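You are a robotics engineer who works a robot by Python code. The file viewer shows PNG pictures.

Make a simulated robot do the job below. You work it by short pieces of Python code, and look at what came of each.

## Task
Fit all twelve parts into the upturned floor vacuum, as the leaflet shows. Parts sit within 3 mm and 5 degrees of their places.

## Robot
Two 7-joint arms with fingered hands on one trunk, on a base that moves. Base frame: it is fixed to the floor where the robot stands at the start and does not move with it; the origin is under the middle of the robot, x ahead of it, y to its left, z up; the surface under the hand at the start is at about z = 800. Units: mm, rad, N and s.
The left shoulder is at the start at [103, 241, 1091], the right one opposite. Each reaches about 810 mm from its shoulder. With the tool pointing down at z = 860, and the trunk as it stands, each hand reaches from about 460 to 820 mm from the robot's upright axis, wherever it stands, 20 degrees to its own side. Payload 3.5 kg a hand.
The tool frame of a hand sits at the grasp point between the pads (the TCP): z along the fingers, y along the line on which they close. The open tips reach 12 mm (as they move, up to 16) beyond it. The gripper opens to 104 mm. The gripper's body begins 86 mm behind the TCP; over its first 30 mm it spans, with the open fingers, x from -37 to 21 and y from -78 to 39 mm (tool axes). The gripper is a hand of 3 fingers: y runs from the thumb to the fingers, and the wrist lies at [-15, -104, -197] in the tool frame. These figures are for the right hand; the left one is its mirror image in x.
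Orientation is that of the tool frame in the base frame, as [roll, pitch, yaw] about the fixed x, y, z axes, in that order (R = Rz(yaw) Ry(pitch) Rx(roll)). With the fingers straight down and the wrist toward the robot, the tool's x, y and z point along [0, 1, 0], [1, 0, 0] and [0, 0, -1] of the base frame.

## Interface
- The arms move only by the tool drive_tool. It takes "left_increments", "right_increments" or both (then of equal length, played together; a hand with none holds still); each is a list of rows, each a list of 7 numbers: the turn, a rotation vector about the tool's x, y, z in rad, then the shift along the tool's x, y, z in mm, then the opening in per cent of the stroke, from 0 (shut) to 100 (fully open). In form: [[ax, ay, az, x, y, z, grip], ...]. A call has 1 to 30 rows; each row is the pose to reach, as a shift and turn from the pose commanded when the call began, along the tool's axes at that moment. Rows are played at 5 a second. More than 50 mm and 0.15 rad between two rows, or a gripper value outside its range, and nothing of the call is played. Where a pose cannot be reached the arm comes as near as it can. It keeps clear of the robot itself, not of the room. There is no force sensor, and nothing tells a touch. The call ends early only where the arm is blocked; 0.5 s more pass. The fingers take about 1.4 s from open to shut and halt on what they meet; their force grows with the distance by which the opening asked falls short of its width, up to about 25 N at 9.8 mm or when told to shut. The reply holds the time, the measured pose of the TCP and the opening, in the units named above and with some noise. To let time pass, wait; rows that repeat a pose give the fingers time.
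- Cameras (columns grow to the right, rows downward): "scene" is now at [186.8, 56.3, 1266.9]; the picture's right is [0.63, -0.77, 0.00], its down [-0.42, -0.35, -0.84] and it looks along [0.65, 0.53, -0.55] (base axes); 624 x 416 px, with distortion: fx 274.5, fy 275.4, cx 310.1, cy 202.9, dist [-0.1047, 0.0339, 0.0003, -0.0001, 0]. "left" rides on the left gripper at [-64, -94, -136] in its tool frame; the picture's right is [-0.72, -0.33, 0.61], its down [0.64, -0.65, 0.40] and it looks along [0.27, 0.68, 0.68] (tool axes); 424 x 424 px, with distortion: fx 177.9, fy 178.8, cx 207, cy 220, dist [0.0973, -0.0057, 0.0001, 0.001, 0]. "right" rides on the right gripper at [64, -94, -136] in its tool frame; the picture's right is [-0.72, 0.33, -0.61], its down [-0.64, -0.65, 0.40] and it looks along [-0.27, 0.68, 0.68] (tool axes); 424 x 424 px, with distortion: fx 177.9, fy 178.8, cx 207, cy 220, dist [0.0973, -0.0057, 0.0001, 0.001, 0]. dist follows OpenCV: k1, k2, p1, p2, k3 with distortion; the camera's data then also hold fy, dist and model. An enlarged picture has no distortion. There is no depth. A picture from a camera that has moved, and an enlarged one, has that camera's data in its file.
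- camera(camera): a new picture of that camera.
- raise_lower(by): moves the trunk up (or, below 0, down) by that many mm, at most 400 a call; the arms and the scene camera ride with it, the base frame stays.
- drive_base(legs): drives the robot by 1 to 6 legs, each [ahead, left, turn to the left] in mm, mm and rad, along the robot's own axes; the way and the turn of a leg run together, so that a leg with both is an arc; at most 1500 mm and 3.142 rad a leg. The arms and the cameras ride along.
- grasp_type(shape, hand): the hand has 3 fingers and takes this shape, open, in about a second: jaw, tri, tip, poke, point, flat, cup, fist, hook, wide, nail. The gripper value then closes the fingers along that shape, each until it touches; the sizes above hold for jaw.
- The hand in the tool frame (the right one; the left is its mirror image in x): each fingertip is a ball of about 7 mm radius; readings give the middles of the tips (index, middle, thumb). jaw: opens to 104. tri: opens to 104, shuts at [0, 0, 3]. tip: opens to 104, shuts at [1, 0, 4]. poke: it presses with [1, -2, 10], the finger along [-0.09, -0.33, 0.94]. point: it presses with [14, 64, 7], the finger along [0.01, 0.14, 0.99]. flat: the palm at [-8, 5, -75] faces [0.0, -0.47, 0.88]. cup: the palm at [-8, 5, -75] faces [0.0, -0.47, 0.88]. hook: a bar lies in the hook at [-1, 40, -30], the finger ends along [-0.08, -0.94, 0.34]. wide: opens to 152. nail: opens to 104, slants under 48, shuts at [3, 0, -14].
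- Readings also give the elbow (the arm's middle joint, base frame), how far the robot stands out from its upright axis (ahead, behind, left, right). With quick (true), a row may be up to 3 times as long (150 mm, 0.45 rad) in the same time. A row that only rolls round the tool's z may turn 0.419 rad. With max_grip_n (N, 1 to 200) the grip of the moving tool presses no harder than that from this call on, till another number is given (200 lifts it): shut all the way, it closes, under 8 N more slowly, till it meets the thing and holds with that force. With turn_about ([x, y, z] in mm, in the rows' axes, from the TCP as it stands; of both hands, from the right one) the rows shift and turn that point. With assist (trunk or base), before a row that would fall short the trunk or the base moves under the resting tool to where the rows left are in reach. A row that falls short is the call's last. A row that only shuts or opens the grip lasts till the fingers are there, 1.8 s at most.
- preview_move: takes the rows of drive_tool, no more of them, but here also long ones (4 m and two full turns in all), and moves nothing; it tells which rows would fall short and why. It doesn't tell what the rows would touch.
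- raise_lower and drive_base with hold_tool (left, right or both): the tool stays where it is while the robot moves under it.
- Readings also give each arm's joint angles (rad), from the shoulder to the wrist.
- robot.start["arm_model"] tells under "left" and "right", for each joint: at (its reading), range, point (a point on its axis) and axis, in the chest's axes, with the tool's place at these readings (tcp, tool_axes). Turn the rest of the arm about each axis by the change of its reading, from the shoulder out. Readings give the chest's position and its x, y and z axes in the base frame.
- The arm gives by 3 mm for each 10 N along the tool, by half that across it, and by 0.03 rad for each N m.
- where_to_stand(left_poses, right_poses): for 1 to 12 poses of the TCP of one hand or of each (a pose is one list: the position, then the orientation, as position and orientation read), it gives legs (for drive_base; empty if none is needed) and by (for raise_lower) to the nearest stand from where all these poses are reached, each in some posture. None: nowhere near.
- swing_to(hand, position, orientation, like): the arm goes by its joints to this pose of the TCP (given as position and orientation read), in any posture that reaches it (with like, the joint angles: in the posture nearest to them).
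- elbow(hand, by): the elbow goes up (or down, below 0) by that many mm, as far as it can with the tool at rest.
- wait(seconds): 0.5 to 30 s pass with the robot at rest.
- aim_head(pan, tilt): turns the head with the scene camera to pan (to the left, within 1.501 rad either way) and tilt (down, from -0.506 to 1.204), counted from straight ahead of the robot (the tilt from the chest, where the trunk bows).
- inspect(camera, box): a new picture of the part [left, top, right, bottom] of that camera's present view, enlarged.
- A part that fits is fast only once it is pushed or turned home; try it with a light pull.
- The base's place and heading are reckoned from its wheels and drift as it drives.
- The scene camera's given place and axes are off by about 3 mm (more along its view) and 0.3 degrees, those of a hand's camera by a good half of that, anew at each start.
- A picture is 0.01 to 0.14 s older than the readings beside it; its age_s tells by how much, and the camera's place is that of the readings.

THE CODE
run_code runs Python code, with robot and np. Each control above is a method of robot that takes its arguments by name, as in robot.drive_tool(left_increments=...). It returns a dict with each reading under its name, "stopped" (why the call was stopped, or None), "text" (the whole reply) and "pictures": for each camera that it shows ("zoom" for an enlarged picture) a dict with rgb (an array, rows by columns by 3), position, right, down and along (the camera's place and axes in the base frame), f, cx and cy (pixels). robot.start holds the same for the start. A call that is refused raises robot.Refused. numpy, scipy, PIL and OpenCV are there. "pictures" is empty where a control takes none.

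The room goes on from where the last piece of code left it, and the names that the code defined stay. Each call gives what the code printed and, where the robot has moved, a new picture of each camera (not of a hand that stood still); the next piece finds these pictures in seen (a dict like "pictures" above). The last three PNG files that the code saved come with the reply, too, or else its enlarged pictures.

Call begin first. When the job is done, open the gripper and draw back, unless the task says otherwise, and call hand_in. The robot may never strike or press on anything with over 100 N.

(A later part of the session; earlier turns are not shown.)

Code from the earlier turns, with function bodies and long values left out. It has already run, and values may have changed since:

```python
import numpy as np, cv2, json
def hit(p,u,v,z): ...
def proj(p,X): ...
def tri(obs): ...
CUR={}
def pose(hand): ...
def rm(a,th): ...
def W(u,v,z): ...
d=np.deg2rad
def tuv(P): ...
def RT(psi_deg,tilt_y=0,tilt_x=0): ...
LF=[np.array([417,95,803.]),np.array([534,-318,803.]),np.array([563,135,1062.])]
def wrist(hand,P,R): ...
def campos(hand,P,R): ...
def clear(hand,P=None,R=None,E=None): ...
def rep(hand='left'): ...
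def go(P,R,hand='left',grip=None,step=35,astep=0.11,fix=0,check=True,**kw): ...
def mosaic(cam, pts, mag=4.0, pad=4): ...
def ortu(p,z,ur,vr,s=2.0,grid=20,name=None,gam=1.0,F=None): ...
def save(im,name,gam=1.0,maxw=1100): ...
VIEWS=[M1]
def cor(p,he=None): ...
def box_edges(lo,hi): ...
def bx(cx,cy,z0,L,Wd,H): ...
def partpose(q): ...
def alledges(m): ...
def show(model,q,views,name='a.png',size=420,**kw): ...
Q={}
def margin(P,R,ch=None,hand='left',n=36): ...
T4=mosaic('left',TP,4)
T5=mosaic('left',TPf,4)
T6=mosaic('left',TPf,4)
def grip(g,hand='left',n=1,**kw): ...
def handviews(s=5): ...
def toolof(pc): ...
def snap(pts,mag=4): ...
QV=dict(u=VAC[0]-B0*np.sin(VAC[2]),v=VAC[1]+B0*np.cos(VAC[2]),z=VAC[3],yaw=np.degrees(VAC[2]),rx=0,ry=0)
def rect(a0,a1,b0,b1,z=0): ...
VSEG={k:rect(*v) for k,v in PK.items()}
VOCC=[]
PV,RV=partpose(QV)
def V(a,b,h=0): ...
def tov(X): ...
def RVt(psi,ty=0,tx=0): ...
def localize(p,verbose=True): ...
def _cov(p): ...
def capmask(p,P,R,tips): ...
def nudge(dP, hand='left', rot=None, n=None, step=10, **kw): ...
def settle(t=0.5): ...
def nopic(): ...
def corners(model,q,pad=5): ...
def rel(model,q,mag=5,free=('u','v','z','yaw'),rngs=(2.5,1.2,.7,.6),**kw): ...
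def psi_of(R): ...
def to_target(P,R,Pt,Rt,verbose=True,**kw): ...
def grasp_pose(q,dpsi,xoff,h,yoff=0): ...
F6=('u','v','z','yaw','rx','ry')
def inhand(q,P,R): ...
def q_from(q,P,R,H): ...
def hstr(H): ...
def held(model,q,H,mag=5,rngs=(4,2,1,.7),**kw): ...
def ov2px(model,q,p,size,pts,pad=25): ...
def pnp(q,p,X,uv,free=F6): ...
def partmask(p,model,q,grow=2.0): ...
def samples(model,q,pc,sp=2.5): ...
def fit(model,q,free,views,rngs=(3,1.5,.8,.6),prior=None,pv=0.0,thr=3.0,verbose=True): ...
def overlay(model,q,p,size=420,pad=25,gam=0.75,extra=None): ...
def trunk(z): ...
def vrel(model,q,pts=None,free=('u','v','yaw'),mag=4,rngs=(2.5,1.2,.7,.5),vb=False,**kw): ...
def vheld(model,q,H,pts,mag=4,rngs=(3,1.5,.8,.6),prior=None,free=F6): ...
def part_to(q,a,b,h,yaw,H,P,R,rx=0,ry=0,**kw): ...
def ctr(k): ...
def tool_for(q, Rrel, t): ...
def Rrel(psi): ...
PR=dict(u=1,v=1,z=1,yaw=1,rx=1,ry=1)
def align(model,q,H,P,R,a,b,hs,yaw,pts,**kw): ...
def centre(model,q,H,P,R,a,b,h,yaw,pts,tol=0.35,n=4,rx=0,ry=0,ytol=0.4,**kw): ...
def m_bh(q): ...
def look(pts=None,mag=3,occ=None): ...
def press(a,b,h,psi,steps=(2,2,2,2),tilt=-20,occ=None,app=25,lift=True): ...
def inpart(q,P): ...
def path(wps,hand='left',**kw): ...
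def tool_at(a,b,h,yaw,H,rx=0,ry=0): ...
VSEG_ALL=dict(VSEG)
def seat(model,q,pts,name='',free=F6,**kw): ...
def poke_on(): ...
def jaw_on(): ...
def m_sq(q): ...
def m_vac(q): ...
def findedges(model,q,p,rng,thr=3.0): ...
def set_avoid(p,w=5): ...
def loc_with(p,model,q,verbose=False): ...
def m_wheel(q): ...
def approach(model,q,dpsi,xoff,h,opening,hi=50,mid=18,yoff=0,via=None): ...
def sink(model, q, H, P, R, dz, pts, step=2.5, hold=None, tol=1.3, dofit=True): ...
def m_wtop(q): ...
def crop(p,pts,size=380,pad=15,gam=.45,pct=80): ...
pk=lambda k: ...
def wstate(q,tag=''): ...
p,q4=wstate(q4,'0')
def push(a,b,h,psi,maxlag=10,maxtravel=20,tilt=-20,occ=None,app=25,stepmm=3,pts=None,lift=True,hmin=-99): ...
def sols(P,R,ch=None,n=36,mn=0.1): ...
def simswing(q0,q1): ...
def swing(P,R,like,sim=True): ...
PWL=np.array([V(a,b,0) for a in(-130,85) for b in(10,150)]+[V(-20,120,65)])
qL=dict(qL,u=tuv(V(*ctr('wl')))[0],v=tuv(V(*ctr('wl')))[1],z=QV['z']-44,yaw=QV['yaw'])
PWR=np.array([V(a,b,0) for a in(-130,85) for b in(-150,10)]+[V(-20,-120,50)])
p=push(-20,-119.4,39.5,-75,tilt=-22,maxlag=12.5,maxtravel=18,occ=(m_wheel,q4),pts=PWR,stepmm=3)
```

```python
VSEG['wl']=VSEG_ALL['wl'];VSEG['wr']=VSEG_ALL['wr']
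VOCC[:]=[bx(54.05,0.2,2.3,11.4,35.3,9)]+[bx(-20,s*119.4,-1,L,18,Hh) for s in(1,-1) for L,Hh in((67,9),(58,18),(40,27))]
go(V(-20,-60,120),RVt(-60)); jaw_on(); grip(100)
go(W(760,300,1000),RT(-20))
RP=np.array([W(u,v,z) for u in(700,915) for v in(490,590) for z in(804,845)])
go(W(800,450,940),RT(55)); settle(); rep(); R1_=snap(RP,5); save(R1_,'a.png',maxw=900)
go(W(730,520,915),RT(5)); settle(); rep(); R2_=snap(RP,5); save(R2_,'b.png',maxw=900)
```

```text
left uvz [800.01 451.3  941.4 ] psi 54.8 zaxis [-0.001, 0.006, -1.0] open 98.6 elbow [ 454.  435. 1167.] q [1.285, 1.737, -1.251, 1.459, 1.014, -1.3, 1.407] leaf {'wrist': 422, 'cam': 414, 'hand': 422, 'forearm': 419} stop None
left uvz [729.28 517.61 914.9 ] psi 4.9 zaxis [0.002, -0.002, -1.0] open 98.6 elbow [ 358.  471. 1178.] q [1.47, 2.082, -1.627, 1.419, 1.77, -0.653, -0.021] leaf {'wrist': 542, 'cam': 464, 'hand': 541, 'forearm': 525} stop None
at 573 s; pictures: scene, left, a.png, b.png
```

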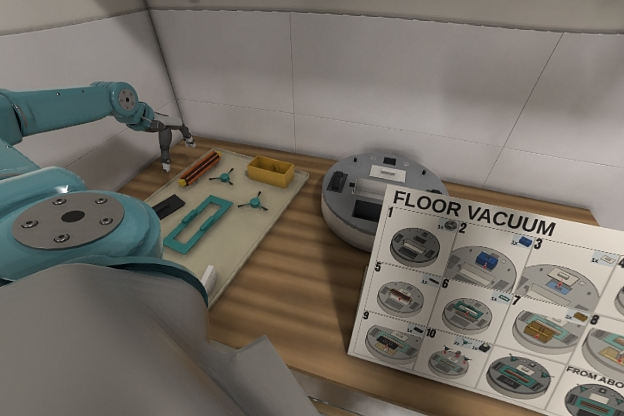

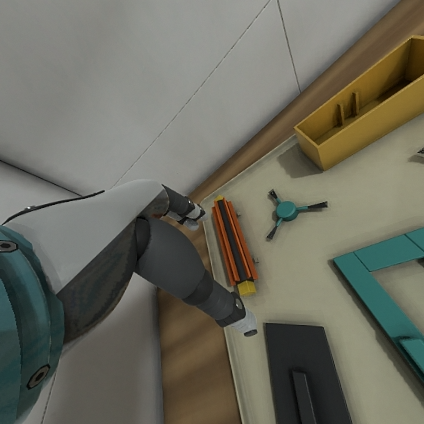

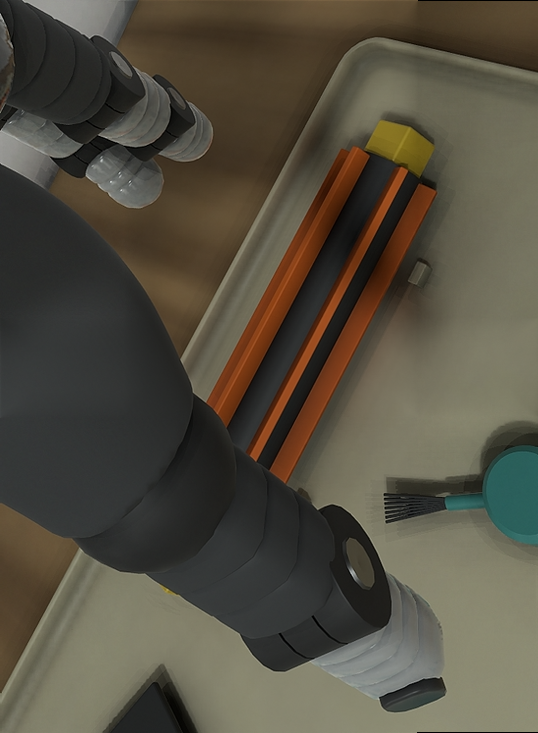

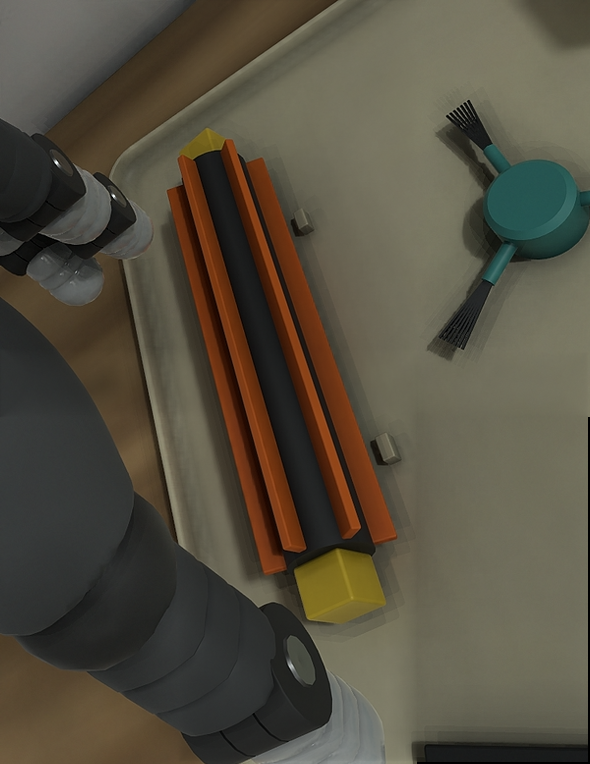

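```python
_be=box_edges
def box_edges(lo,hi,Rb=None):
    E=_be(lo,hi)
    return E if Rb is None else [tuple(Rb@x for x in e) for e in E]
def occl(boxes,c,X):
    m=np.zeros(len(X),bool)
    for b in boxes:
        lo,hi=b[:2]; c_,X_=(c,X) if len(b)<3 else (b[2].T@c,X@b[2])
        D=X_-c_; D[np.abs(D)<1e-9]=1e-9
        t0=(lo+.15-c_)/D;t1=(hi-.15-c_)/D; a=np.minimum(t0,t1).max(1);bb=np.maximum(t0,t1).min(1); m|=(a<bb)&(a<1)
    return m
def partmask(p,model,q,grow=2.0):
    pc=p.get('pc') or cor(p); P,R=partpose(q); m=p['hmask'].astype(np.uint8).copy()
    for b in model(q)['boxes']+model(q).get('occ',[]):
        lo,hi=b[:2]; X=np.array([[x,y,z] for x in(lo[0]-grow,hi[0]+grow) for y in(lo[1]-grow,hi[1]+grow) for z in(lo[2]-grow,hi[2]+grow)])
        if len(b)>2: X=X@b[2].T
        uv=proj(pc,X@R.T+P); uv=uv[uv[:,0]>-5000]
        if len(uv)>2: cv2.fillConvexPoly(m,cv2.convexHull(uv.astype(np.int32)),1)
    return m>0
RX=lambda a:rm(np.array([1.,0,0]),d(a))
def m_roll(q):
    s=q['s']/2; B=[(np.array([q['Lc']/2,-s,-s]),np.array([q['L']/2,s,s])),(np.array([-q['L']/2,-s,-s]),np.array([-q['Lc']/2,s,s]))]
    B+=[(np.array([-q['Lv']/2,-q['t']/2,q['rc']-.5]),np.array([q['Lv']/2,q['t']/2,q['rv']]),RX(q['ph']+60*k)) for k in range(6)]
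    r=q['rc']; occ=[(np.array([-q['Lc']/2,-r*.5,-r*.866]),np.array([q['Lc']/2,r*.5,r*.866]),RX(q['ph']+60*k)) for k in range(3)]
    return {'boxes':B,'occ':occ}
cA,cB=cor(R1_),cor(R2_)
for nm,o in[('far ridge end',[(cA,411,125),(cB,207,128)]),('vane A far',[(cA,401,167),(cB,229,140)]),('vane B far',[(cA,357,148),(cB,183,156)]),('vane R far',[(cA,437,191),(cB,262,158)]),('chock',[(cA,420,268),(cB,303,215)])]:
    X,e=tri(o); print(nm,tuv(X),e)
for nm,u_,v_,z in[('near ridge',352,599,831),('near L',308,621,826),('near R',385,603,815),('vaneA',351,531,836),('vaneB',294,550,836),('vaneR',397,538,820),('chock',387,445,809)]: print(nm,tuv(hit(cB,u_,v_,z)))
ortu(cB,825,(700,915),(490,600),4,10,'a.png');
```

```text
far ridge end [888.82 513.59 829.07] [0.3, 0.3]
vane A far [871.36 507.16 834.04] [0.0, 0.0]
vane B far [873.27 523.17 839.96] [0.3, 0.3]
vane R far [871.6  503.46 815.23] [0.8, 0.8]
chock [844.81 502.73 807.46] [0.0, 0.0]
near ridge [713.59 534.66 831.  ]
near L [715.69 550.6  826.  ]
near R [713.83 532.62 815.  ]
vaneA [726.81 525.56 836.  ]
vaneB [730.05 542.39 836.  ]
vaneR [725.3  520.19 820.  ]
chock [754.04 513.83 809.  ]
at 573 s; pictures: a.png
```

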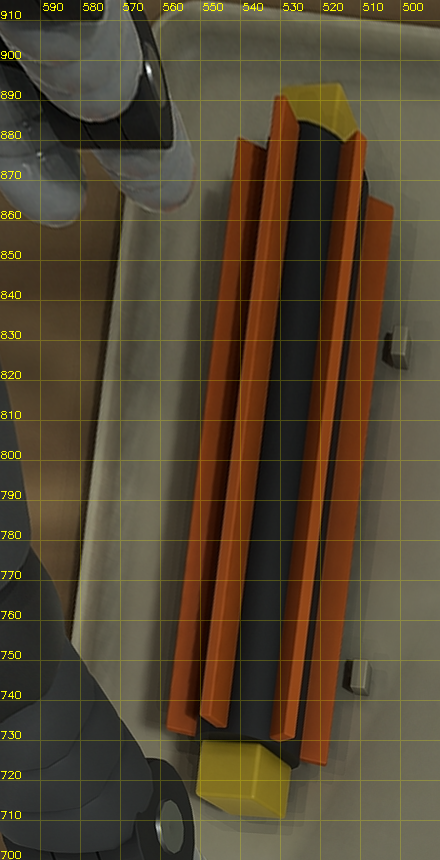

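```python
qr=dict(u=802,v=530.3,z=821.5,yaw=-7,rx=-13,ry=0,L=176,Lc=148,Lv=145,s=15,t=3,rc=13,rv=18.5,ph=0,bev=0.4,sp=3.0)
RVW=[R1_,R2_,T4,T5,T6]
qr=fit(m_roll,qr,['u','v','z','yaw','rx','L','Lv','s','t','rv','ph'],RVW,rngs=(2,1.5,1,.7,.5),pv=.7,prior=dict(t=1,s=1,ph=3))
show(m_roll,qr,[R2_,R1_],size=720,pad=15)
```

```text
u=803.03(0.34) v=532.30(0.41) z=817.06(0.55) yaw=-6.95(0.02) rx=-5.71(1.35) L=178.40(0.31) Lv=147.44(0.26) s=15.91(0.11) t=3.16(0.05) rv=19.28(0.05) ph=-3.72(1.36) | n 1666 mad 0.08 ('pv', [[1.6, -0.1, 0.2], [-1.3, 0.1, -0.5], [-1.1, -0.6, 0.2], [1.8, -0.2, 0.2], [-1.0, 0.8, -0.0]])
at 573 s; pictures: a.png
```

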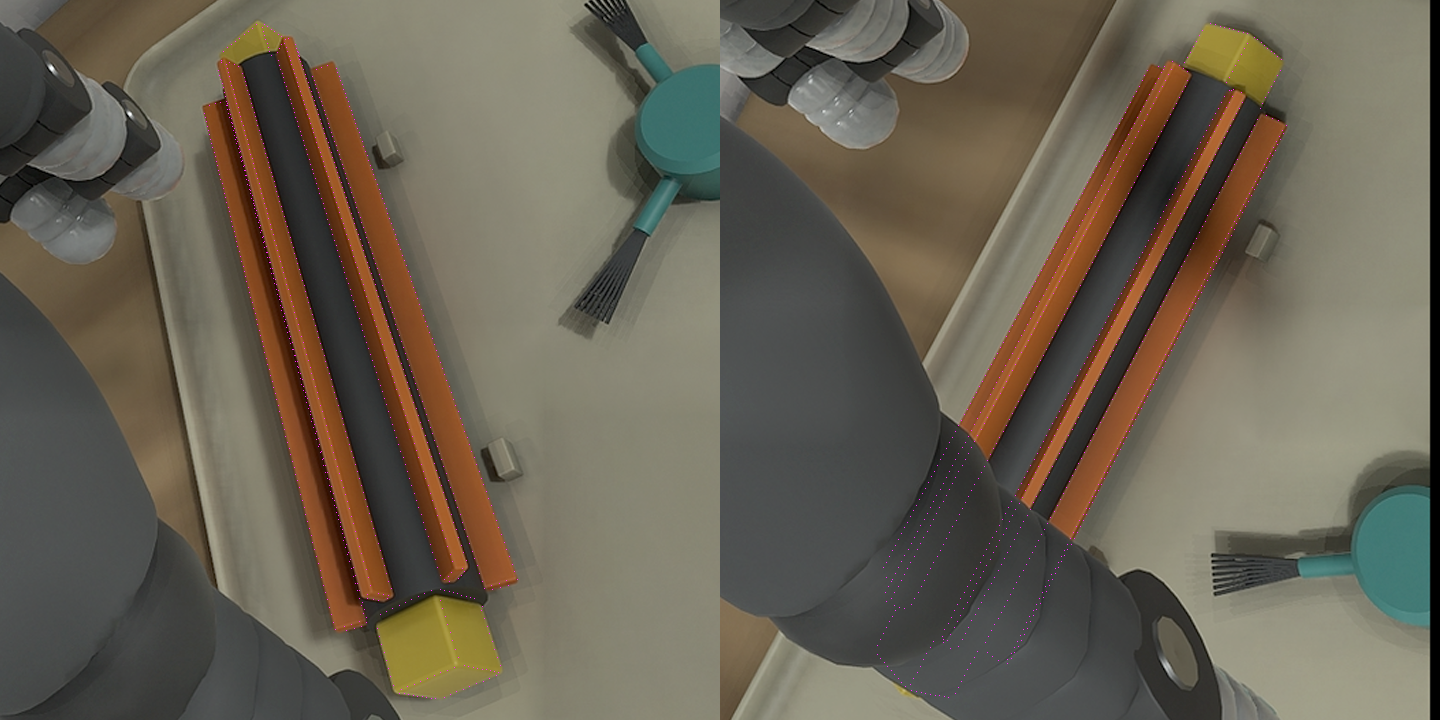

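```python
def m_slot(q): return {'boxes':[],'segs':[((q['a0'],76.5,0),(q['a0'],88,0)),((q['a1'],76.5,0),(q['a1'],88,0)),((q['a0'],q['b1'],0),(q['a1'],q['b1'],0)),((q['a0'],-76.5,0),(q['a0'],-88,0)),((q['a1'],-76.5,0),(q['a1'],-88,0)),((q['a0'],q['b0'],0),(q['a1'],q['b0'],0))]}
qsl=fit(m_slot,dict(QV,a0=-28.5,a1=-11.5,b0=-88.6,b1=88.7,sp=1.5),['a0','a1','b0','b1'],VIEWS,rngs=(1.5,.8,.6))
def m_ends(q):
    m=m_roll(q); return {'boxes':m['boxes'][:2],'occ':m['occ']+m['boxes'][2:]}
q1_=fit(m_roll,dict(qr,L=176,s=15,Lv=145.5,rv=19,z=820,skip=tuple(range(24))),['u','v','z','yaw','ph','rv','t'],RVW,rngs=(1.5,1,.7,.5),pv=.7)
q2_=fit(m_ends,dict(q1_,skip=(),sp=1.0,inner=False,chan=(.6,.6,-1.2),nchan=24,bev=.6),['u','v','z','rx','s','L'],RVW,rngs=(1.5,1,.7,.5),pv=.7,prior=dict(u=.3,v=.3,z=.3))
def ovl_at(model,q,p,X,size=360,r=16):
    pc=p['pc']; c=proj(pc,X)[0]; s=size/(2*r*pc['f']/((X-pc['position'])@pc['along'])); M=np.array([[s,0,size/2-s*c[0]],[0,s,size/2-s*c[1]]]); im=cv2.warpAffine(p['rgb'],M,(size,size),flags=cv2.INTER_CUBIC); im=(255*(im/255.)**.7).astype(np.uint8)
    P,R=partpose(q); E=alledges(model(q))
    for i,t,off in samples(model,dict(q,inner=True),pc,.6):
        for uv in proj(pc,(E[i][0]+off+(E[i][1]-E[i][0])*t[:,None])@R.T+P)*s+M[:,2]:
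            x,y=int(round(uv[0])),int(round(uv[1]))
            if 0<=x<size and 0<=y<size: im[y,x]=(255,0,255)
    return im
Pp,Rp=partpose(q2_)
save(np.hstack([ovl_at(m_ends,q2_,p_,Pp+Rp[:,0]*x,r=20) for p_,x in[(R2_,-81),(T6,-81),(R1_,81),(T4,-81)]]),'a.png',maxw=1500)
```

```text
a0=-28.59(0.07) a1=-11.55(0.05) b0=-88.64(0.09) b1=88.67(0.06) | n 202 mad 0.02 
u=803.33(0.35) v=533.50(0.43) z=815.22(0.58) yaw=-6.96(0.02) ph=-3.79(0.11) rv=19.45(0.05) t=3.13(0.05) | n 1487 mad 0.07 ('pv', [[0.5, -0.2, 0.0], [-0.8, 0.5, -0.2], [-0.2, -1.0, 0.2], [0.8, -0.4, 0.1], [-0.2, 1.2, -0.0]])
u=803.49(0.22) v=533.56(0.24) z=815.33(0.27) rx=-9.06(1.31) s=16.03(0.07) L=176.22(0.19) | n 323 mad 0.06 ('pv', [[0.5, -0.1, -0.0], [-0.5, 0.7, -0.3], [-0.3, -0.4, -0.2], [0.7, -0.2, 0.0], [-1.1, -0.6, -0.1]])
at 573 s; pictures: a.png
```

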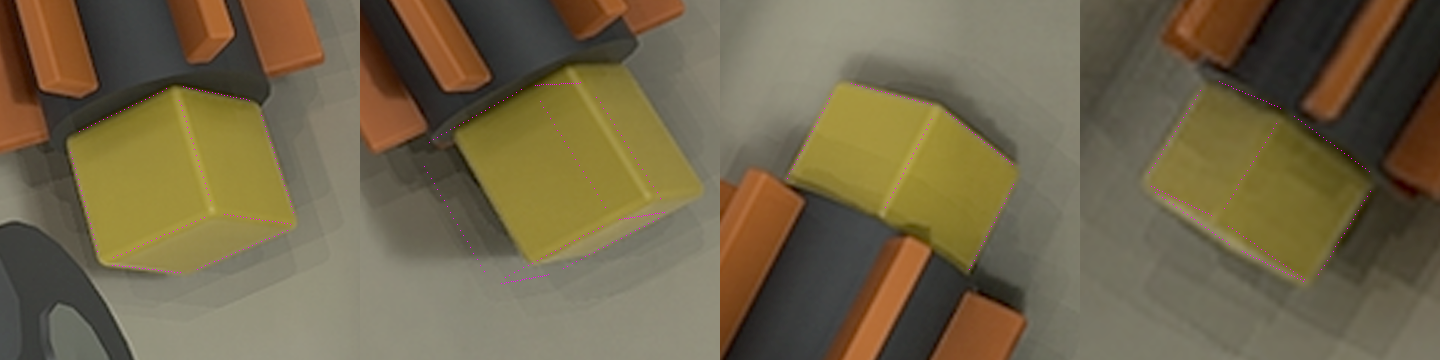

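```python
go(W(790,555,935),RT(-25)); settle(); rep(); R3_=snap(RP,5)
RVW=[R1_,R2_,R3_]
q1_=fit(m_roll,dict(qr,u=802,v=530.3,z=821,rx=-10,ph=0,L=176,s=15,Lv=145.5,rv=19,skip=tuple(range(24))),['u','v','z','yaw','ph','rv','t','Lv'],RVW,rngs=(2,1.5,1,.7,.5),pv=.6)
q2_=fit(m_ends,dict(q1_,skip=(),sp=1.0,inner=False,chan=(.6,.6,-1.2),nchan=24,bev=.6),['u','v','z','rx','s','L'],RVW,rngs=(1.5,1,.7,.5),pv=.6,prior=dict(u=.5,v=.5,z=.5))
Pp,Rp=partpose(q2_)
save(np.hstack([ovl_at(m_ends,q2_,p_,Pp+Rp[:,0]*x,r=20) for p_,x in[(R2_,-81),(R3_,-81),(R1_,81),(R3_,81)]]),'a.png',maxw=1500)
```

```text
Traceback (most recent call last):
  File "code108", line 2, in <module>
    go(W(790,555,935),RT(-25)); settle(); rep(); R3_=snap(RP,5)
    ~~^^^^^^^^^^^^^^^^^^^^^^^^
  File "code19", line 37, in go
    if 'every row is in reach' not in t: raise RuntimeError(t)
                                         ^^^^^^^^^^^^^^^^^^^^^
RuntimeError: left hand would fall short: row 5 (row 5: the arm is stretched; short by 8.0 mm and 0.052 rad; no clear posture reaches the last pose from here; it does with the base 71.0 mm ahead and 71.0 to the left; it does with the tool turned by [0.524, -0.087, 0.0] rad about the base axes; with assist the robot looks for a place from which the rows are in reach)
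left fingertips at the last pose, as now bent (base frame): [[676.0, 726.0, 933.0], [679.0, 743.0, 932.0], [561.0, 752.0, 934.0]]
at 573 s; pictures: scene
```

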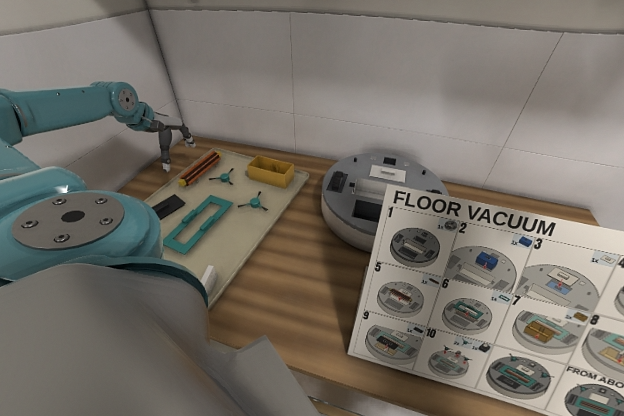

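```python
go(W(770,560,925),RT(35)); settle(); rep(); R3_=snap(RP,5)
go(W(790,500,925),RT(60)); go(W(802,505,895),RT(83)); settle(); rep(); R4_=snap(RP,5)
RVW=[R1_,R2_,R3_,R4_]
q1_=fit(m_roll,dict(qr,u=802,v=530.3,z=821,rx=-10,ph=0,L=176,s=15,Lv=145.5,rv=19,skip=tuple(range(24))),['u','v','z','yaw','ph','rv','t','Lv'],RVW,rngs=(2,1.5,1,.7,.5),pv=.6)
q2_=fit(m_ends,dict(q1_,skip=(),sp=1.0,inner=False,chan=(.6,.6,-1.2),nchan=24,bev=.6),['u','v','z','rx','s','L'],RVW,rngs=(1.5,1,.7,.5),pv=.6,prior=dict(u=.5,v=.5,z=.5))
Pp,Rp=partpose(q2_)
save(np.hstack([ovl_at(m_ends,q2_,p_,Pp+Rp[:,0]*x,r=20) for p_,x in[(R2_,-81),(R3_,-81),(R1_,81),(R4_,81)]]),'a.png',maxw=1500)
```

```text
left uvz [769.29 562.23 925.3 ] psi 35.2 zaxis [-0.003, 0.0, -1.0] open 98.6 elbow [ 412.  453. 1190.] q [1.234, 1.92, -1.445, 1.232, 1.433, -0.757, 0.719] leaf {'wrist': 541, 'cam': 493, 'hand': 541, 'forearm': 505} stop None
left uvz [801.85 504.52 893.1 ] psi 82.6 zaxis [-0.001, 0.002, -1.0] open 98.6 elbow [ 502.  405. 1140.] q [1.145, 1.546, -1.173, 1.073, 1.0, -1.412, 1.665] leaf {'wrist': 461, 'cam': 500, 'hand': 461, 'forearm': 423} stop None
u=803.01(0.33) v=532.00(0.41) z=816.20(0.64) yaw=-6.97(0.02) ph=0.66(0.11) rv=19.40(0.06) t=3.13(0.05) Lv=145.46(0.61) | n 1270 mad 0.06 ('pv', [[0.7, -1.0, -0.0], [-0.5, -0.7, -0.1], [0.4, 0.9, 0.2], [-0.6, 0.7, -0.0]])
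u=802.94(0.27) v=531.90(0.31) z=816.39(0.44) rx=-9.35(1.28) s=16.01(0.09) L=176.53(0.25) | n 247 mad 0.03 ('pv', [[0.8, -0.7, -0.4], [-0.5, -0.5, -0.3], [0.3, 0.8, 0.2], [-0.5, 0.6, 0.2]])
at 578 s; pictures: scene, left, a.png
```

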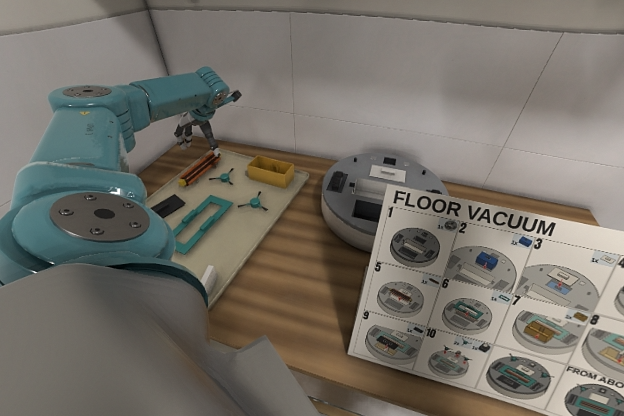

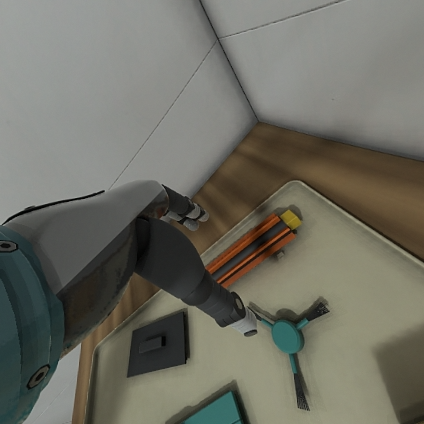

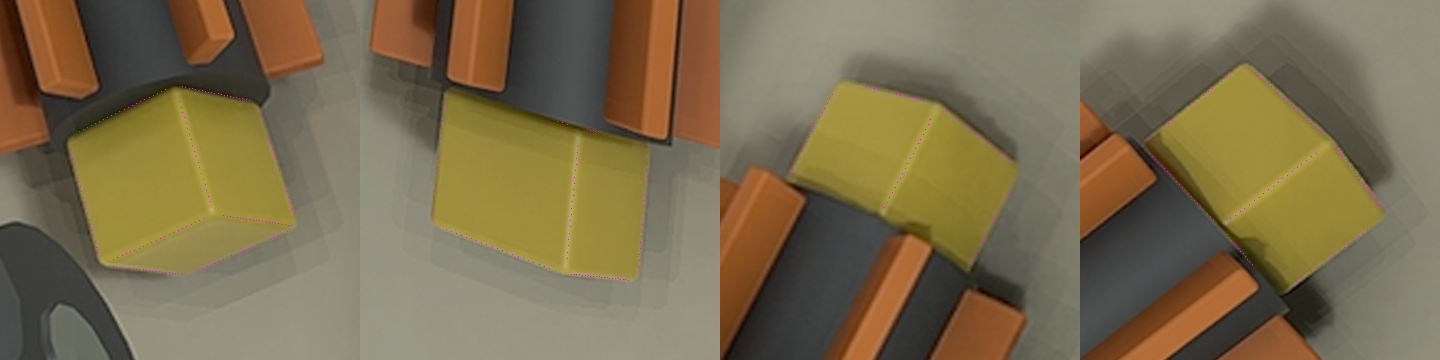

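```python
qr=dict(q2_,chan=None,sp=2.5,bev=.5,ph=0,L=176,s=15.9,rv=19.3,t=3.1,Lv=145,Lc=148,rc=13); Q['roll']=qr
FR=('u','v','z','yaw','rx'); PRr=dict(u=1.5,v=1.5,z=1.5,yaw=1,rx=3)
def gp_roll(q,h): 
    R=RT(q['yaw']+90,0,5); return W(q['u'],q['v'],q['z'])-R[:,0]*1.5-R[:,2]*h,R
grip(42,max_grip_n=200)
go(*gp_roll(qr,45)); p,q2,P,R=rel(m_roll,qr,free=FR,prior=PRr,rngs=(2,1.2,.7)); to_target(P,R,*gp_roll(q2,18),step=8)
p,q2,P,R=rel(m_roll,q2,free=FR,prior=PRr,rngs=(2,1.2,.7)); to_target(P,R,*gp_roll(q2,2.5),step=5)
p,q2,P,R=rel(m_roll,q2,free=FR,prior=PRr,rngs=(2,1.2,.7)); print(R.T@(partpose(q2)[0]-P),CUR['left_fingertips'],CUR['left_opening']); rep()
show(m_roll,q2,[p],size=640,pad=15)
```

```text
u=803.13(0.10) v=529.78(0.11) z=818.03(0.35) yaw=-6.87(0.04) rx=-9.86(0.20) | n 351 mad 0.07 
move [  0.05  -6.74 -27.07] rot deg [ 0.1   0.22 -0.14]
u=801.52(0.09) v=530.16(0.13) z=819.98(0.28) yaw=-7.01(0.04) rx=-9.42(0.21) | n 279 mad 0.05 
move [ -1.06  -2.31 -14.87] rot deg [-0.1  -0.21 -0.12]
u=802.32(0.10) v=529.85(0.17) z=819.16(0.35) yaw=-6.99(0.04) rx=-9.76(0.22) | n 283 mad 0.07 
[ 3.28 -0.35  2.38] [[-6.0, 28.7, 4.4], [11.1, 29.1, 3.8], [0.4, -30.3, 2.6]] 42.0
left uvz [805.71 529.15 821.2 ] psi 83.1 zaxis [-0.014, -0.084, -0.996] open 42.0 elbow [ 520.  380. 1105.] q [1.03, 1.396, -1.201, 0.716, 1.164, -1.176, 1.517] leaf {'wrist': 502, 'cam': 542, 'hand': 502, 'forearm': 400} stop None
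at 585 s; pictures: scene, left, a.png
```

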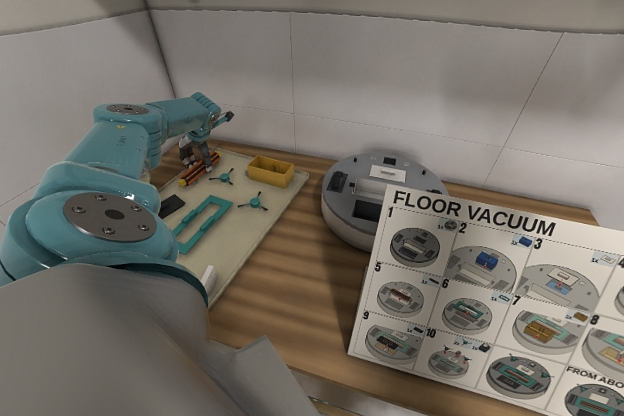

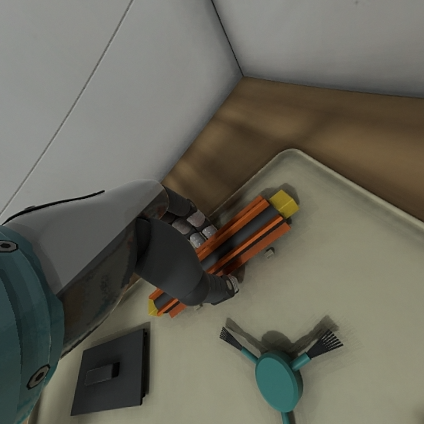

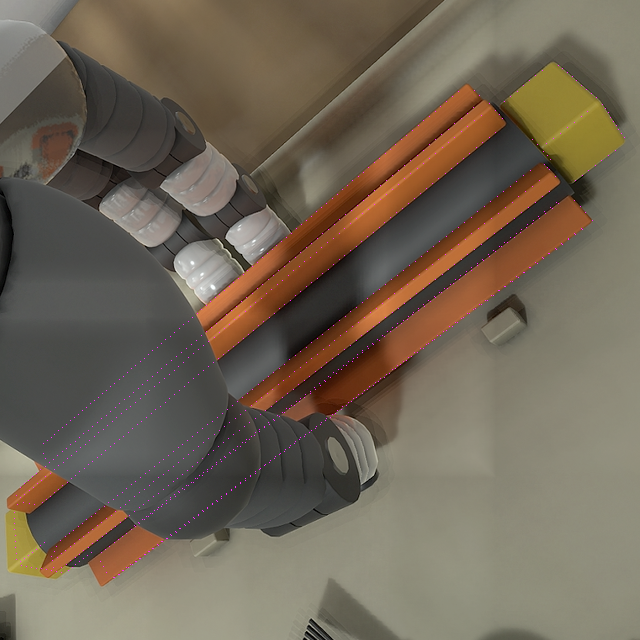

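```python
nudge(R[:,0]*1.8)
grip(0,max_grip_n=7); p,q2,P,R=rel(m_roll,q2,free=FR,prior=PRr,rngs=(3,2,1.2,.7)); H=inhand(q2,P,R); print(hstr(H),CUR['left_opening'],CUR['left_fingertips'])
nudge([0,0,15],step=5); p,q2,H=held(m_roll,q2,H,rngs=(2,1.2,.7))
nudge([0,0,10],step=5); settle(1.5); p,q2,H=held(m_roll,q2,H,rngs=(2,1.2,.7))
show(m_roll,q2,[p],size=640,pad=15)
```

```text
u=801.93(0.10) v=527.05(0.16) z=819.46(0.35) yaw=-6.84(0.05) rx=-9.32(0.23) | n 279 mad 0.06 
[ 1.17 -2.69  2.6 ] [ 175.62    0.2  -179.97] 26.7 [[-6.1, 17.3, 5.4], [9.8, 17.6, 3.9], [-0.1, -28.9, 3.5]]
u=801.20(0.11) v=526.56(0.14) z=833.51(0.30) yaw=-7.18(0.14) rx=-9.25(0.22) ry=0.58(0.28) | n 249 mad 0.06 
in hand [ 1.09 -2.47  3.02] [ 175.72   -0.46 -179.71] 26.8 [[-6.1, 17.3, 5.4], [9.8, 17.6, 3.9], [-0.1, -28.9, 3.5]]
u=801.51(0.12) v=524.85(0.11) z=844.49(0.22) yaw=-7.29(0.10) rx=-8.70(0.22) ry=0.94(0.20) | n 265 mad 0.06 
in hand [ 1.4  -3.87  0.79] [ 176.28   -0.88 -179.58] 28.3 [[-6.3, 17.5, 4.5], [9.8, 17.6, 3.9], [0.4, -28.1, 2.9]]
at 591 s; pictures: scene, left, a.png
```

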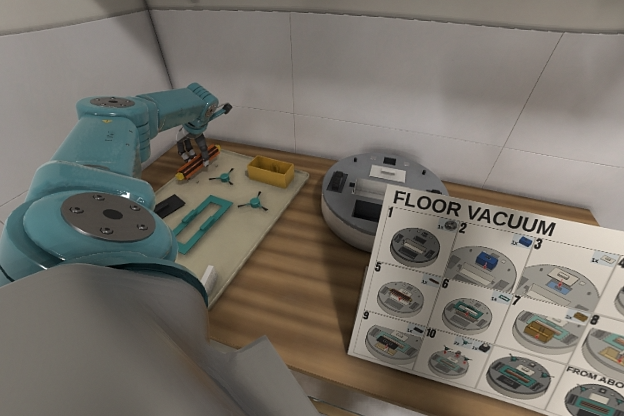

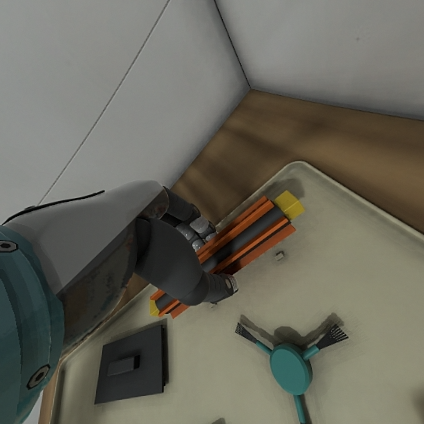

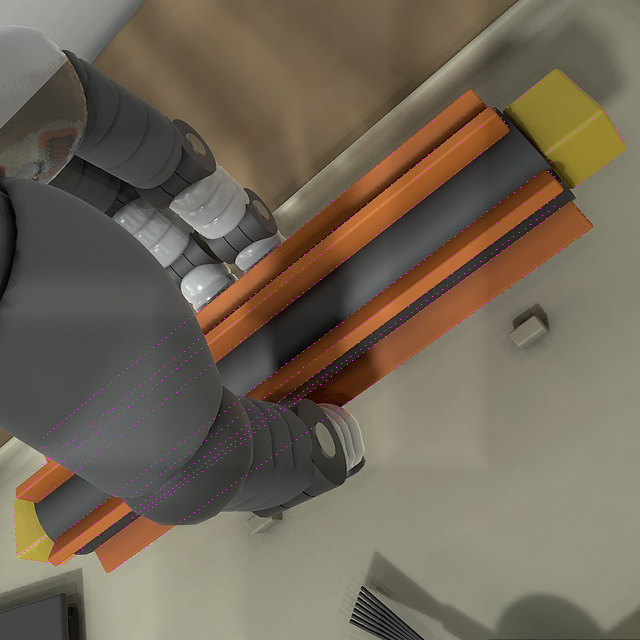

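```python
P0,R0=pose('left'); Pe,Re=tool_at(-8,0,50,-90,H); print(margin(Pe,Re),clear('left',Pe,Re))
path([(np.r_[P0[:2],945],R0,16),(W(790,300,950),RT(40),22)]); rep()
p,q2,H=held(m_roll,q2,H,rngs=(3,2,1.2,.7))
path([(Pe+[0,0,15],Re,22),(Pe,Re,8)]); rep()
PRO=np.array([V(a,b,0) for a in(-90,85) for b in(-130,130)]+[V(-20,b,70) for b in(-100,100)])
p,q2,H,P,R=vheld(m_roll,q2,H,PRO,prior=PR,rngs=(2,1.2,.7,.5))
show(m_roll,q2,[p],size=700,pad=30,extra=(m_vac,QV))
```

```text
(np.float64(0.71), [1.76, 0.95, -1.7, 1.65, 0.86, -1.29, 1.46], [595.0, 252.0, 1148.0]) {'wrist': 131, 'cam': 134, 'hand': 131}
left uvz [790.28 302.71 953.4 ] psi 40.0 zaxis [0.003, -0.006, -1.0] open 26.3 elbow [ 480.  419. 1156.] q [1.19, 1.648, -1.035, 1.812, 0.962, -1.475, 1.504] leaf {'wrist': 302, 'cam': 276, 'hand': 302, 'forearm': 302} stop None
u=787.61(0.14) v=300.61(0.11) z=952.17(0.22) yaw=-50.60(0.12) rx=-3.05(0.23) ry=-0.84(0.19) | n 268 mad 0.06 
in hand [ 1.02 -3.75  0.89] [ 177.01    0.44 -179.57] 26.3 [[-6.3, 17.5, 4.5], [11.0, 18.4, 5.3], [0.5, -28.6, 3.6]]
left uvz [812.4 -25.3 921.4] psi 1.0 zaxis [0.067, -0.015, -0.998] open 26.3 elbow [ 588.  249. 1087.] q [1.382, 0.913, -1.187, 1.655, 0.679, -1.463, 1.299] leaf {'wrist': 126, 'cam': 130, 'hand': 126, 'forearm': 118} stop None
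part abh [-10.13  -2.71  47.73] yaw -89.48 rx 0.66 ry -1.66 n 394 258 mad 0.09 | tcp [-6.62 -3.54 48.69] | H [ 0.88 -3.55  0.72] [176.88   0.74 179.85] open 26.3
at 600 s; pictures: scene, left, a.png
```

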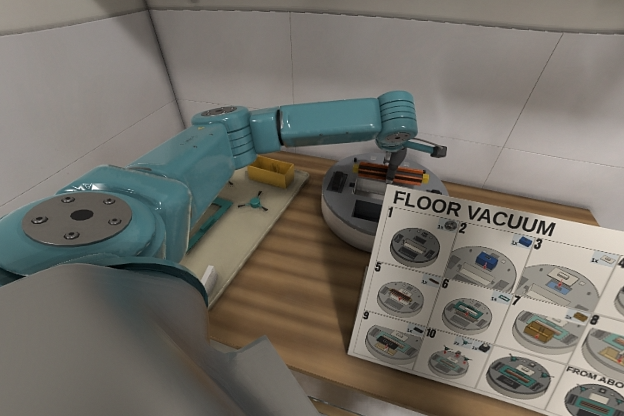

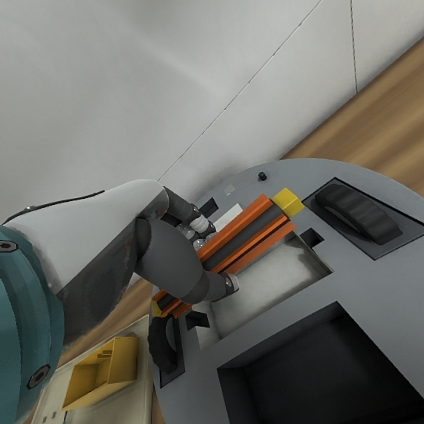

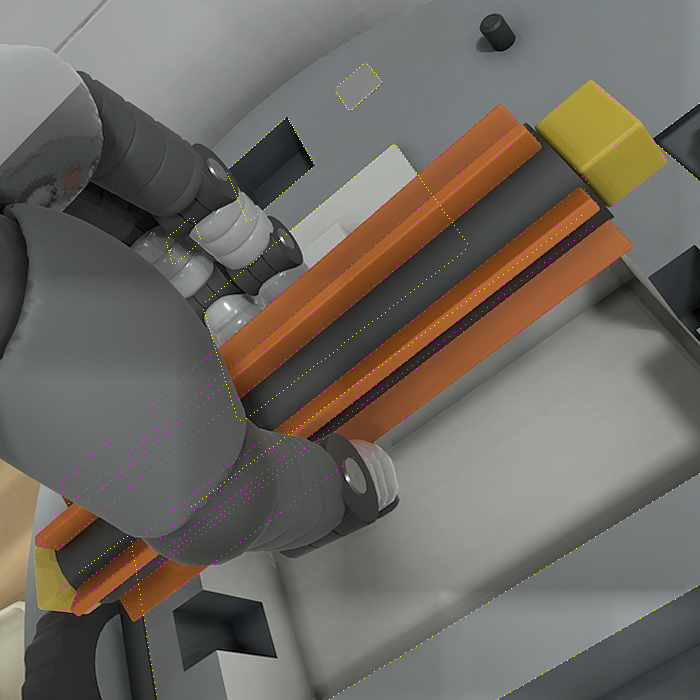

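```python
def polymask(p,X):
    m=np.zeros(p['rgb'].shape[:2],np.uint8); uv=proj(cor(p),X); cv2.fillConvexPoly(m,cv2.convexHull(uv.astype(np.int32)),1); return m
def snap2(cam,pts,mag,model=None,q=None,verbose=True):
    p=mosaic(cam,pts,mag); P,R=pose('left'); capmask(p,P,R,CUR['left_fingertips'])
    m=p['hmask'].astype(np.uint8); pc=cor(p)
    if cam=='scene': m|=polymask(p,[LF[0]+[0,8,0],LF[1],LF[2]+[0,6,8],LF[1]+LF[2]-LF[0]+[0,0,8]])
    w=wrist('left',P,R); E=np.array(CUR['left_elbow'])
    for A,B,r in[(w,E,58),(w,P-R[:,2]*100,55),(campos('left',P,R),P-R[:,2]*140-R[:,1]*60,25)]:
        for s in np.linspace(0,1,14):
            X=A+(B-A)*s; uv=proj(pc,X)[0]
            if uv[0]>-5000: cv2.circle(m,(int(uv[0]),int(uv[1])),int(r*pc['f']/((X-pc['position'])@pc['along'])),1,-1)
    p['hmask']=m>0; p['mask']=partmask(p,model,q,5) if model else p['hmask']
    qv=fit(m_vac,QV,F6,[p],rngs=(6,4,2,1,.7),prior=dict(u=4,v=4,z=4,yaw=.25,rx=.25,ry=.25),thr=4,verbose=verbose)
    P_,R_=partpose(qv); D=RV@R_.T; pc=dict(p['pc0']); pc['position']=PV+D@(pc['position']-P_)
    for k in('right','down','along'): pc[k]=D@pc[k]
    p['loc']=pc;p['pc']=pc;p['mask']=p['hmask']; return p
ps=snap2('scene',np.array([V(a,b,h) for a in(-130,135) for b in(-140,140) for h in(0,50)]),6,m_roll,q2)
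show(m_roll,q2,[ps],size=900,pad=110,extra=(m_vac,QV))
q3=fit(m_roll,q2,list(F6)+['L','Lv','Lc','s','rv'],[p,ps],rngs=(2,1.2,.7,.5)); print(tov(partpose(q3)[0]),hstr(inhand(q3,P,R)))
```

```text
u=816.43(0.45) v=-23.80(0.07) z=875.67(0.38) yaw=0.32(0.03) rx=-0.00(0.07) ry=-0.02(0.06) | n 247 mad 0.03 
u=808.18(0.10) v=-23.10(0.06) z=922.90(0.09) yaw=-89.80(0.08) rx=0.59(0.17) ry=-2.91(0.08) L=175.35(0.17) Lv=145.17(0.17) Lc=147.89(0.77) s=15.56(0.12) rv=18.83(0.04) | n 616 mad 0.10 
[-11.83  -2.62  49.88] [ 0.95 -5.11 -1.54] [ 176.79    2.04 -179.43]
at 600 s; pictures: a.png
```

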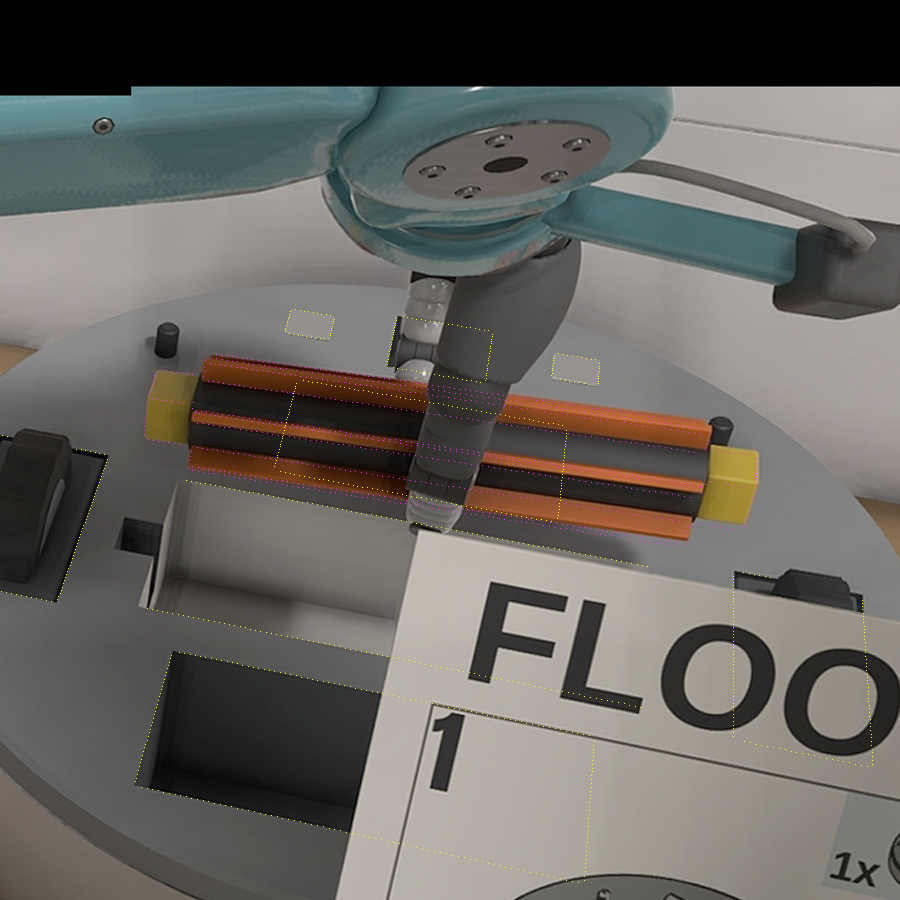

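```python
q3.update(L=175.4,Lv=145.2,Lc=148,s=15.5,rv=18.8,t=3.0,chan=(1,0,-1),nchan=96,sp=2.0)
PS=np.array([V(a,b,h) for a in(-130,135) for b in(-60,140) for h in(0,30)]+[V(-20,-95,30)])
def both(model,q,H,pts,rngs=(2,1.2,.7,.5),prior=None):
    settle(); p=snap(pts,4); P,R=loc_with(p,model,q_from(q,*toolof(cor(p)),H)); q0=q_from(q,P,R,H)
    ps=snap2('scene',PS,6,model,q0,False); n=fit.n
    q2=fit(model,q0,F6,[p,ps],rngs=rngs,prior=prior or PR,verbose=False); H2=inhand(q2,P,R); Pp,Rp=partpose(q2)
    print('part',tov(Pp),'yaw %.2f rx %.2f ry %.2f'%(q2['yaw']-QV['yaw'],q2['rx'],q2['ry']),'ends',tov(Pp-Rp[:,0]*82),tov(Pp+Rp[:,0]*82),'n',n,fit.n,'mad %.2f'%fit.mad,'| tcp',tov(P),'H',hstr(H2),CUR['left_opening'])
    return p,ps,q2,H2,P,R
H=inhand(q3,P,R); AS=(qsl['a0']+qsl['a1'])/2
part_to(q3,AS,0,20,-90,H,P,R,step=6)
p,ps,q2,H,P,R=both(m_roll,q3,H,PRO)
part_to(q2,AS,0,12,-90,H,P,R,step=3)
p,ps,q2,H,P,R=both(m_roll,q2,H,PRO); rep()
def endviews():
    Pp,Rp=partpose(q2); save(np.hstack([ovl_at(m_ends,q2,p_,Pp+Rp[:,0]*x-[0,0,5],r=26,size=460) for p_,x in[(ps,-81),(p,-81),(p,81)]]),'a.png',maxw=1500)
endviews()
```

```text
move [ -8.27   2.64 -29.98] rot deg [2.91 0.61 0.26]
part [-20.02   0.42  20.19] yaw -90.26 rx 0.38 ry 0.11 ends [-19.66  82.41  20.34] [-20.39 -81.58  20.03] n 192 540 mad 0.14 | tcp [-14.76  -0.4   18.91] H [ 0.9  -5.18 -1.54] [ 177.18    2.01 -179.43] 26.3
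move [-0.05 -0.39 -8.22] rot deg [-0.11  0.37  0.26]
part [-19.74   0.51  11.8 ] yaw -89.94 rx 0.09 ry -0.04 ends [-19.83  82.51  11.73] [-19.65 -81.49  11.86] n 170 521 mad 0.14 | tcp [-14.42  -0.24  10.36] H [ 0.87 -5.24 -1.67] [ 177.21    2.07 -179.41] 26.3
left uvz [805.2  -21.63 881.5 ] psi 1.2 zaxis [0.05, 0.038, -0.998] open 26.3 elbow [ 587.  243. 1070.] q [1.321, 0.888, -1.216, 1.637, 0.628, -1.456, 1.325] leaf {'wrist': 112, 'cam': 136, 'hand': 112, 'forearm': 104} stop None
at 603 s; pictures: scene, left, a.png
```

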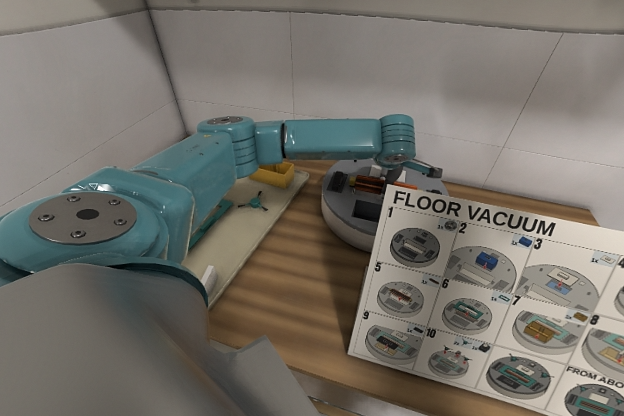

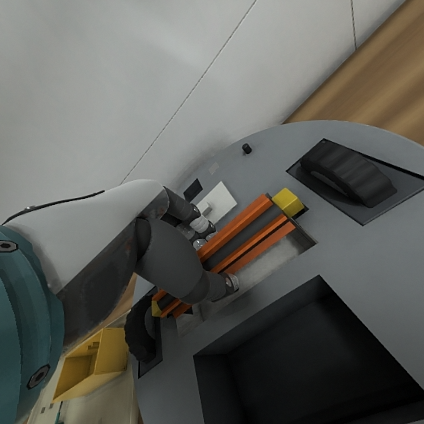

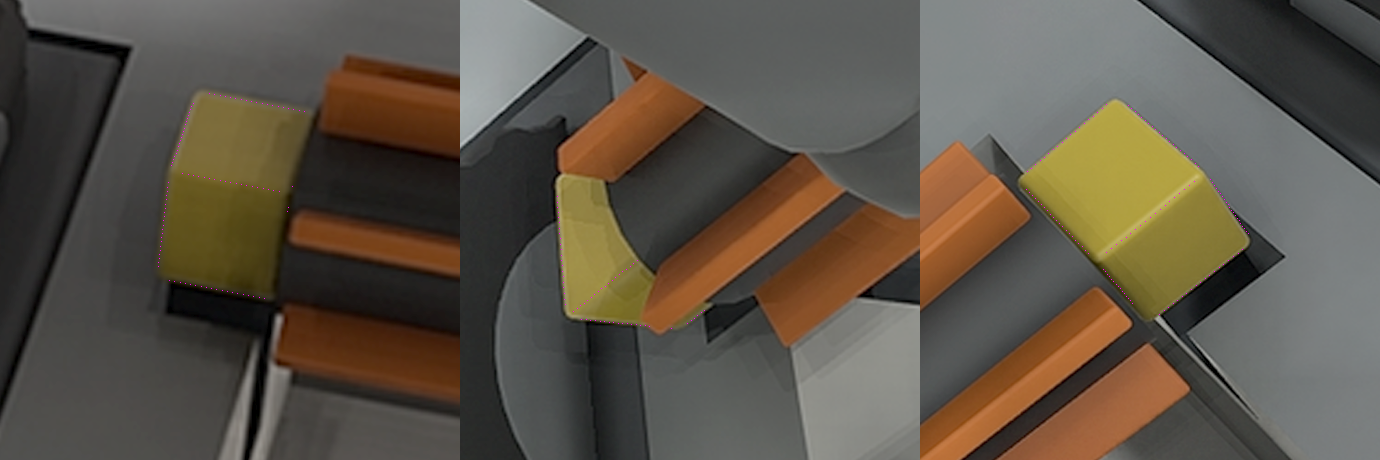

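```python
nudge(RV@np.array([-0.3,-0.5,-2.8]),step=1.5)
p,ps,q2,H,P,R=both(m_roll,q2,H,PRO)
e=np.array([AS,0])-tov(partpose(q2)[0])[:2]; print(e)
if np.abs(e).max()>0.45:
    nudge(RV@np.r_[e*.8,0]); p,ps,q2,H,P,R=both(m_roll,q2,H,PRO); e=np.array([AS,0])-tov(partpose(q2)[0])[:2]; print(e)
if np.abs(e).max()<0.7:
    nudge([0,0,-4],step=1.4); p,ps,q2,H,P,R=both(m_roll,q2,H,PRO)
endviews()
```

```text
part [-20.14  -1.15   8.91] yaw -90.00 rx 0.09 ry -0.12 ends [-20.13  80.85   8.75] [-20.14 -83.15   9.08] n 175 513 mad 0.17 | tcp [-14.76  -1.9    7.4 ] H [ 0.87 -5.29 -1.76] [ 177.2     2.16 -179.35] 26.3
[0.07 1.15]
part [-19.43   0.15   8.63] yaw -89.99 rx 0.09 ry -0.11 ends [-19.44  82.15   8.47] [-19.41 -81.85   8.79] n 179 518 mad 0.17 | tcp [-14.04  -0.58   7.1 ] H [ 0.86 -5.29 -1.77] [ 177.2     2.15 -179.35] 26.3
[-0.64 -0.15]
part [-19.47   0.4    6.07] yaw -90.03 rx 0.12 ry -1.15 ends [-19.43  82.39   4.42] [-19.52 -81.58   7.72] n 174 528 mad 0.18 | tcp [-14.09  -0.46   4.53] H [ 0.99 -5.29 -1.77] [ 177.25    3.17 -179.37] 26.3
at 607 s; pictures: scene, left, a.png
```

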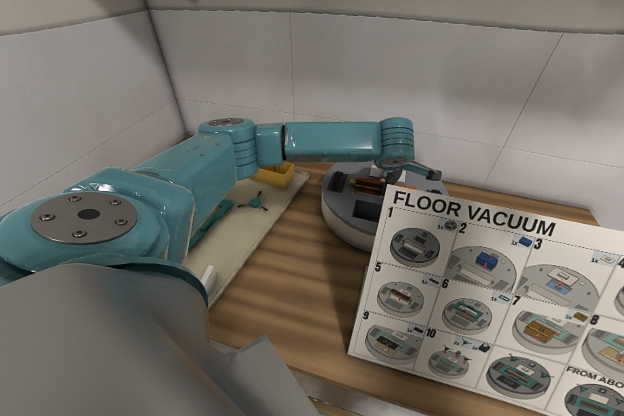

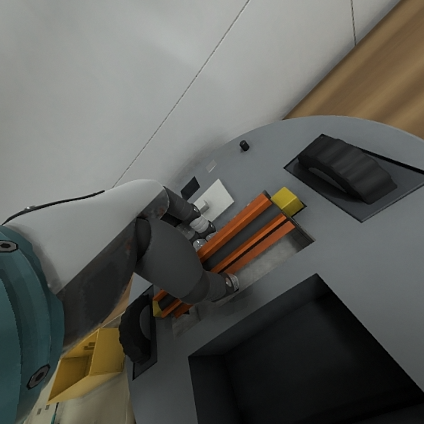

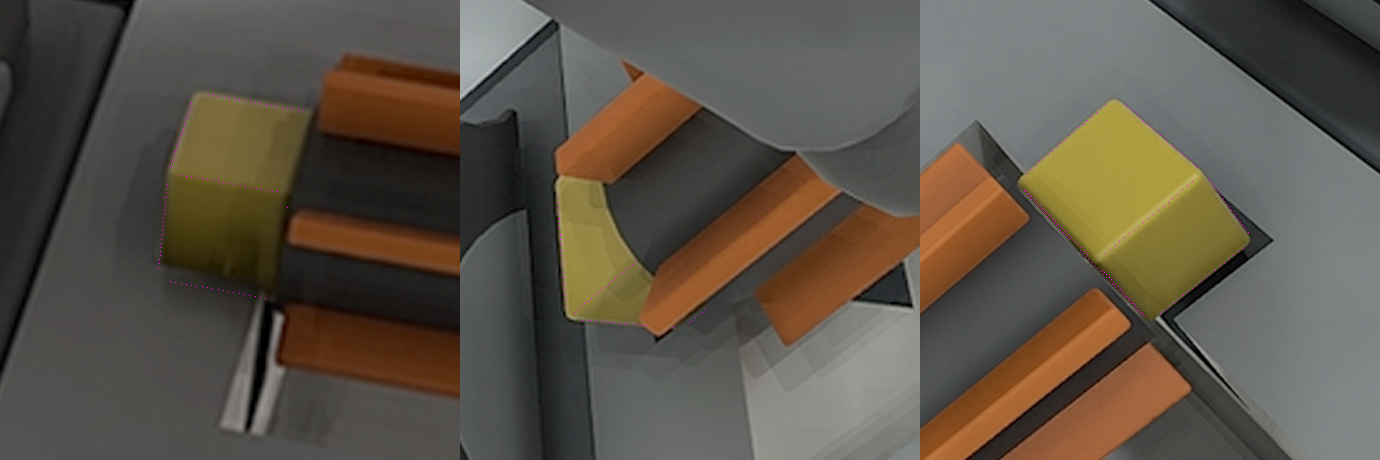

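```python
nudge(RV@np.array([-1.1,0,0.3]),rot=[0,0,d(-0.15)]); p,ps,q2,H,P,R=both(m_roll,q2,H,PRO)
endviews()
```

```text
part [-20.55   0.69   5.98] yaw -90.75 rx 0.45 ry -1.44 ends [-19.48  82.65   3.92] [-21.62 -81.28   8.04] n 165 514 mad 0.17 | tcp [-14.9   -0.73   4.21] H [ 1.56 -5.53 -2.  ] [ 177.58    3.51 -178.65] 27.1
at 608 s; pictures: scene, a.png
```

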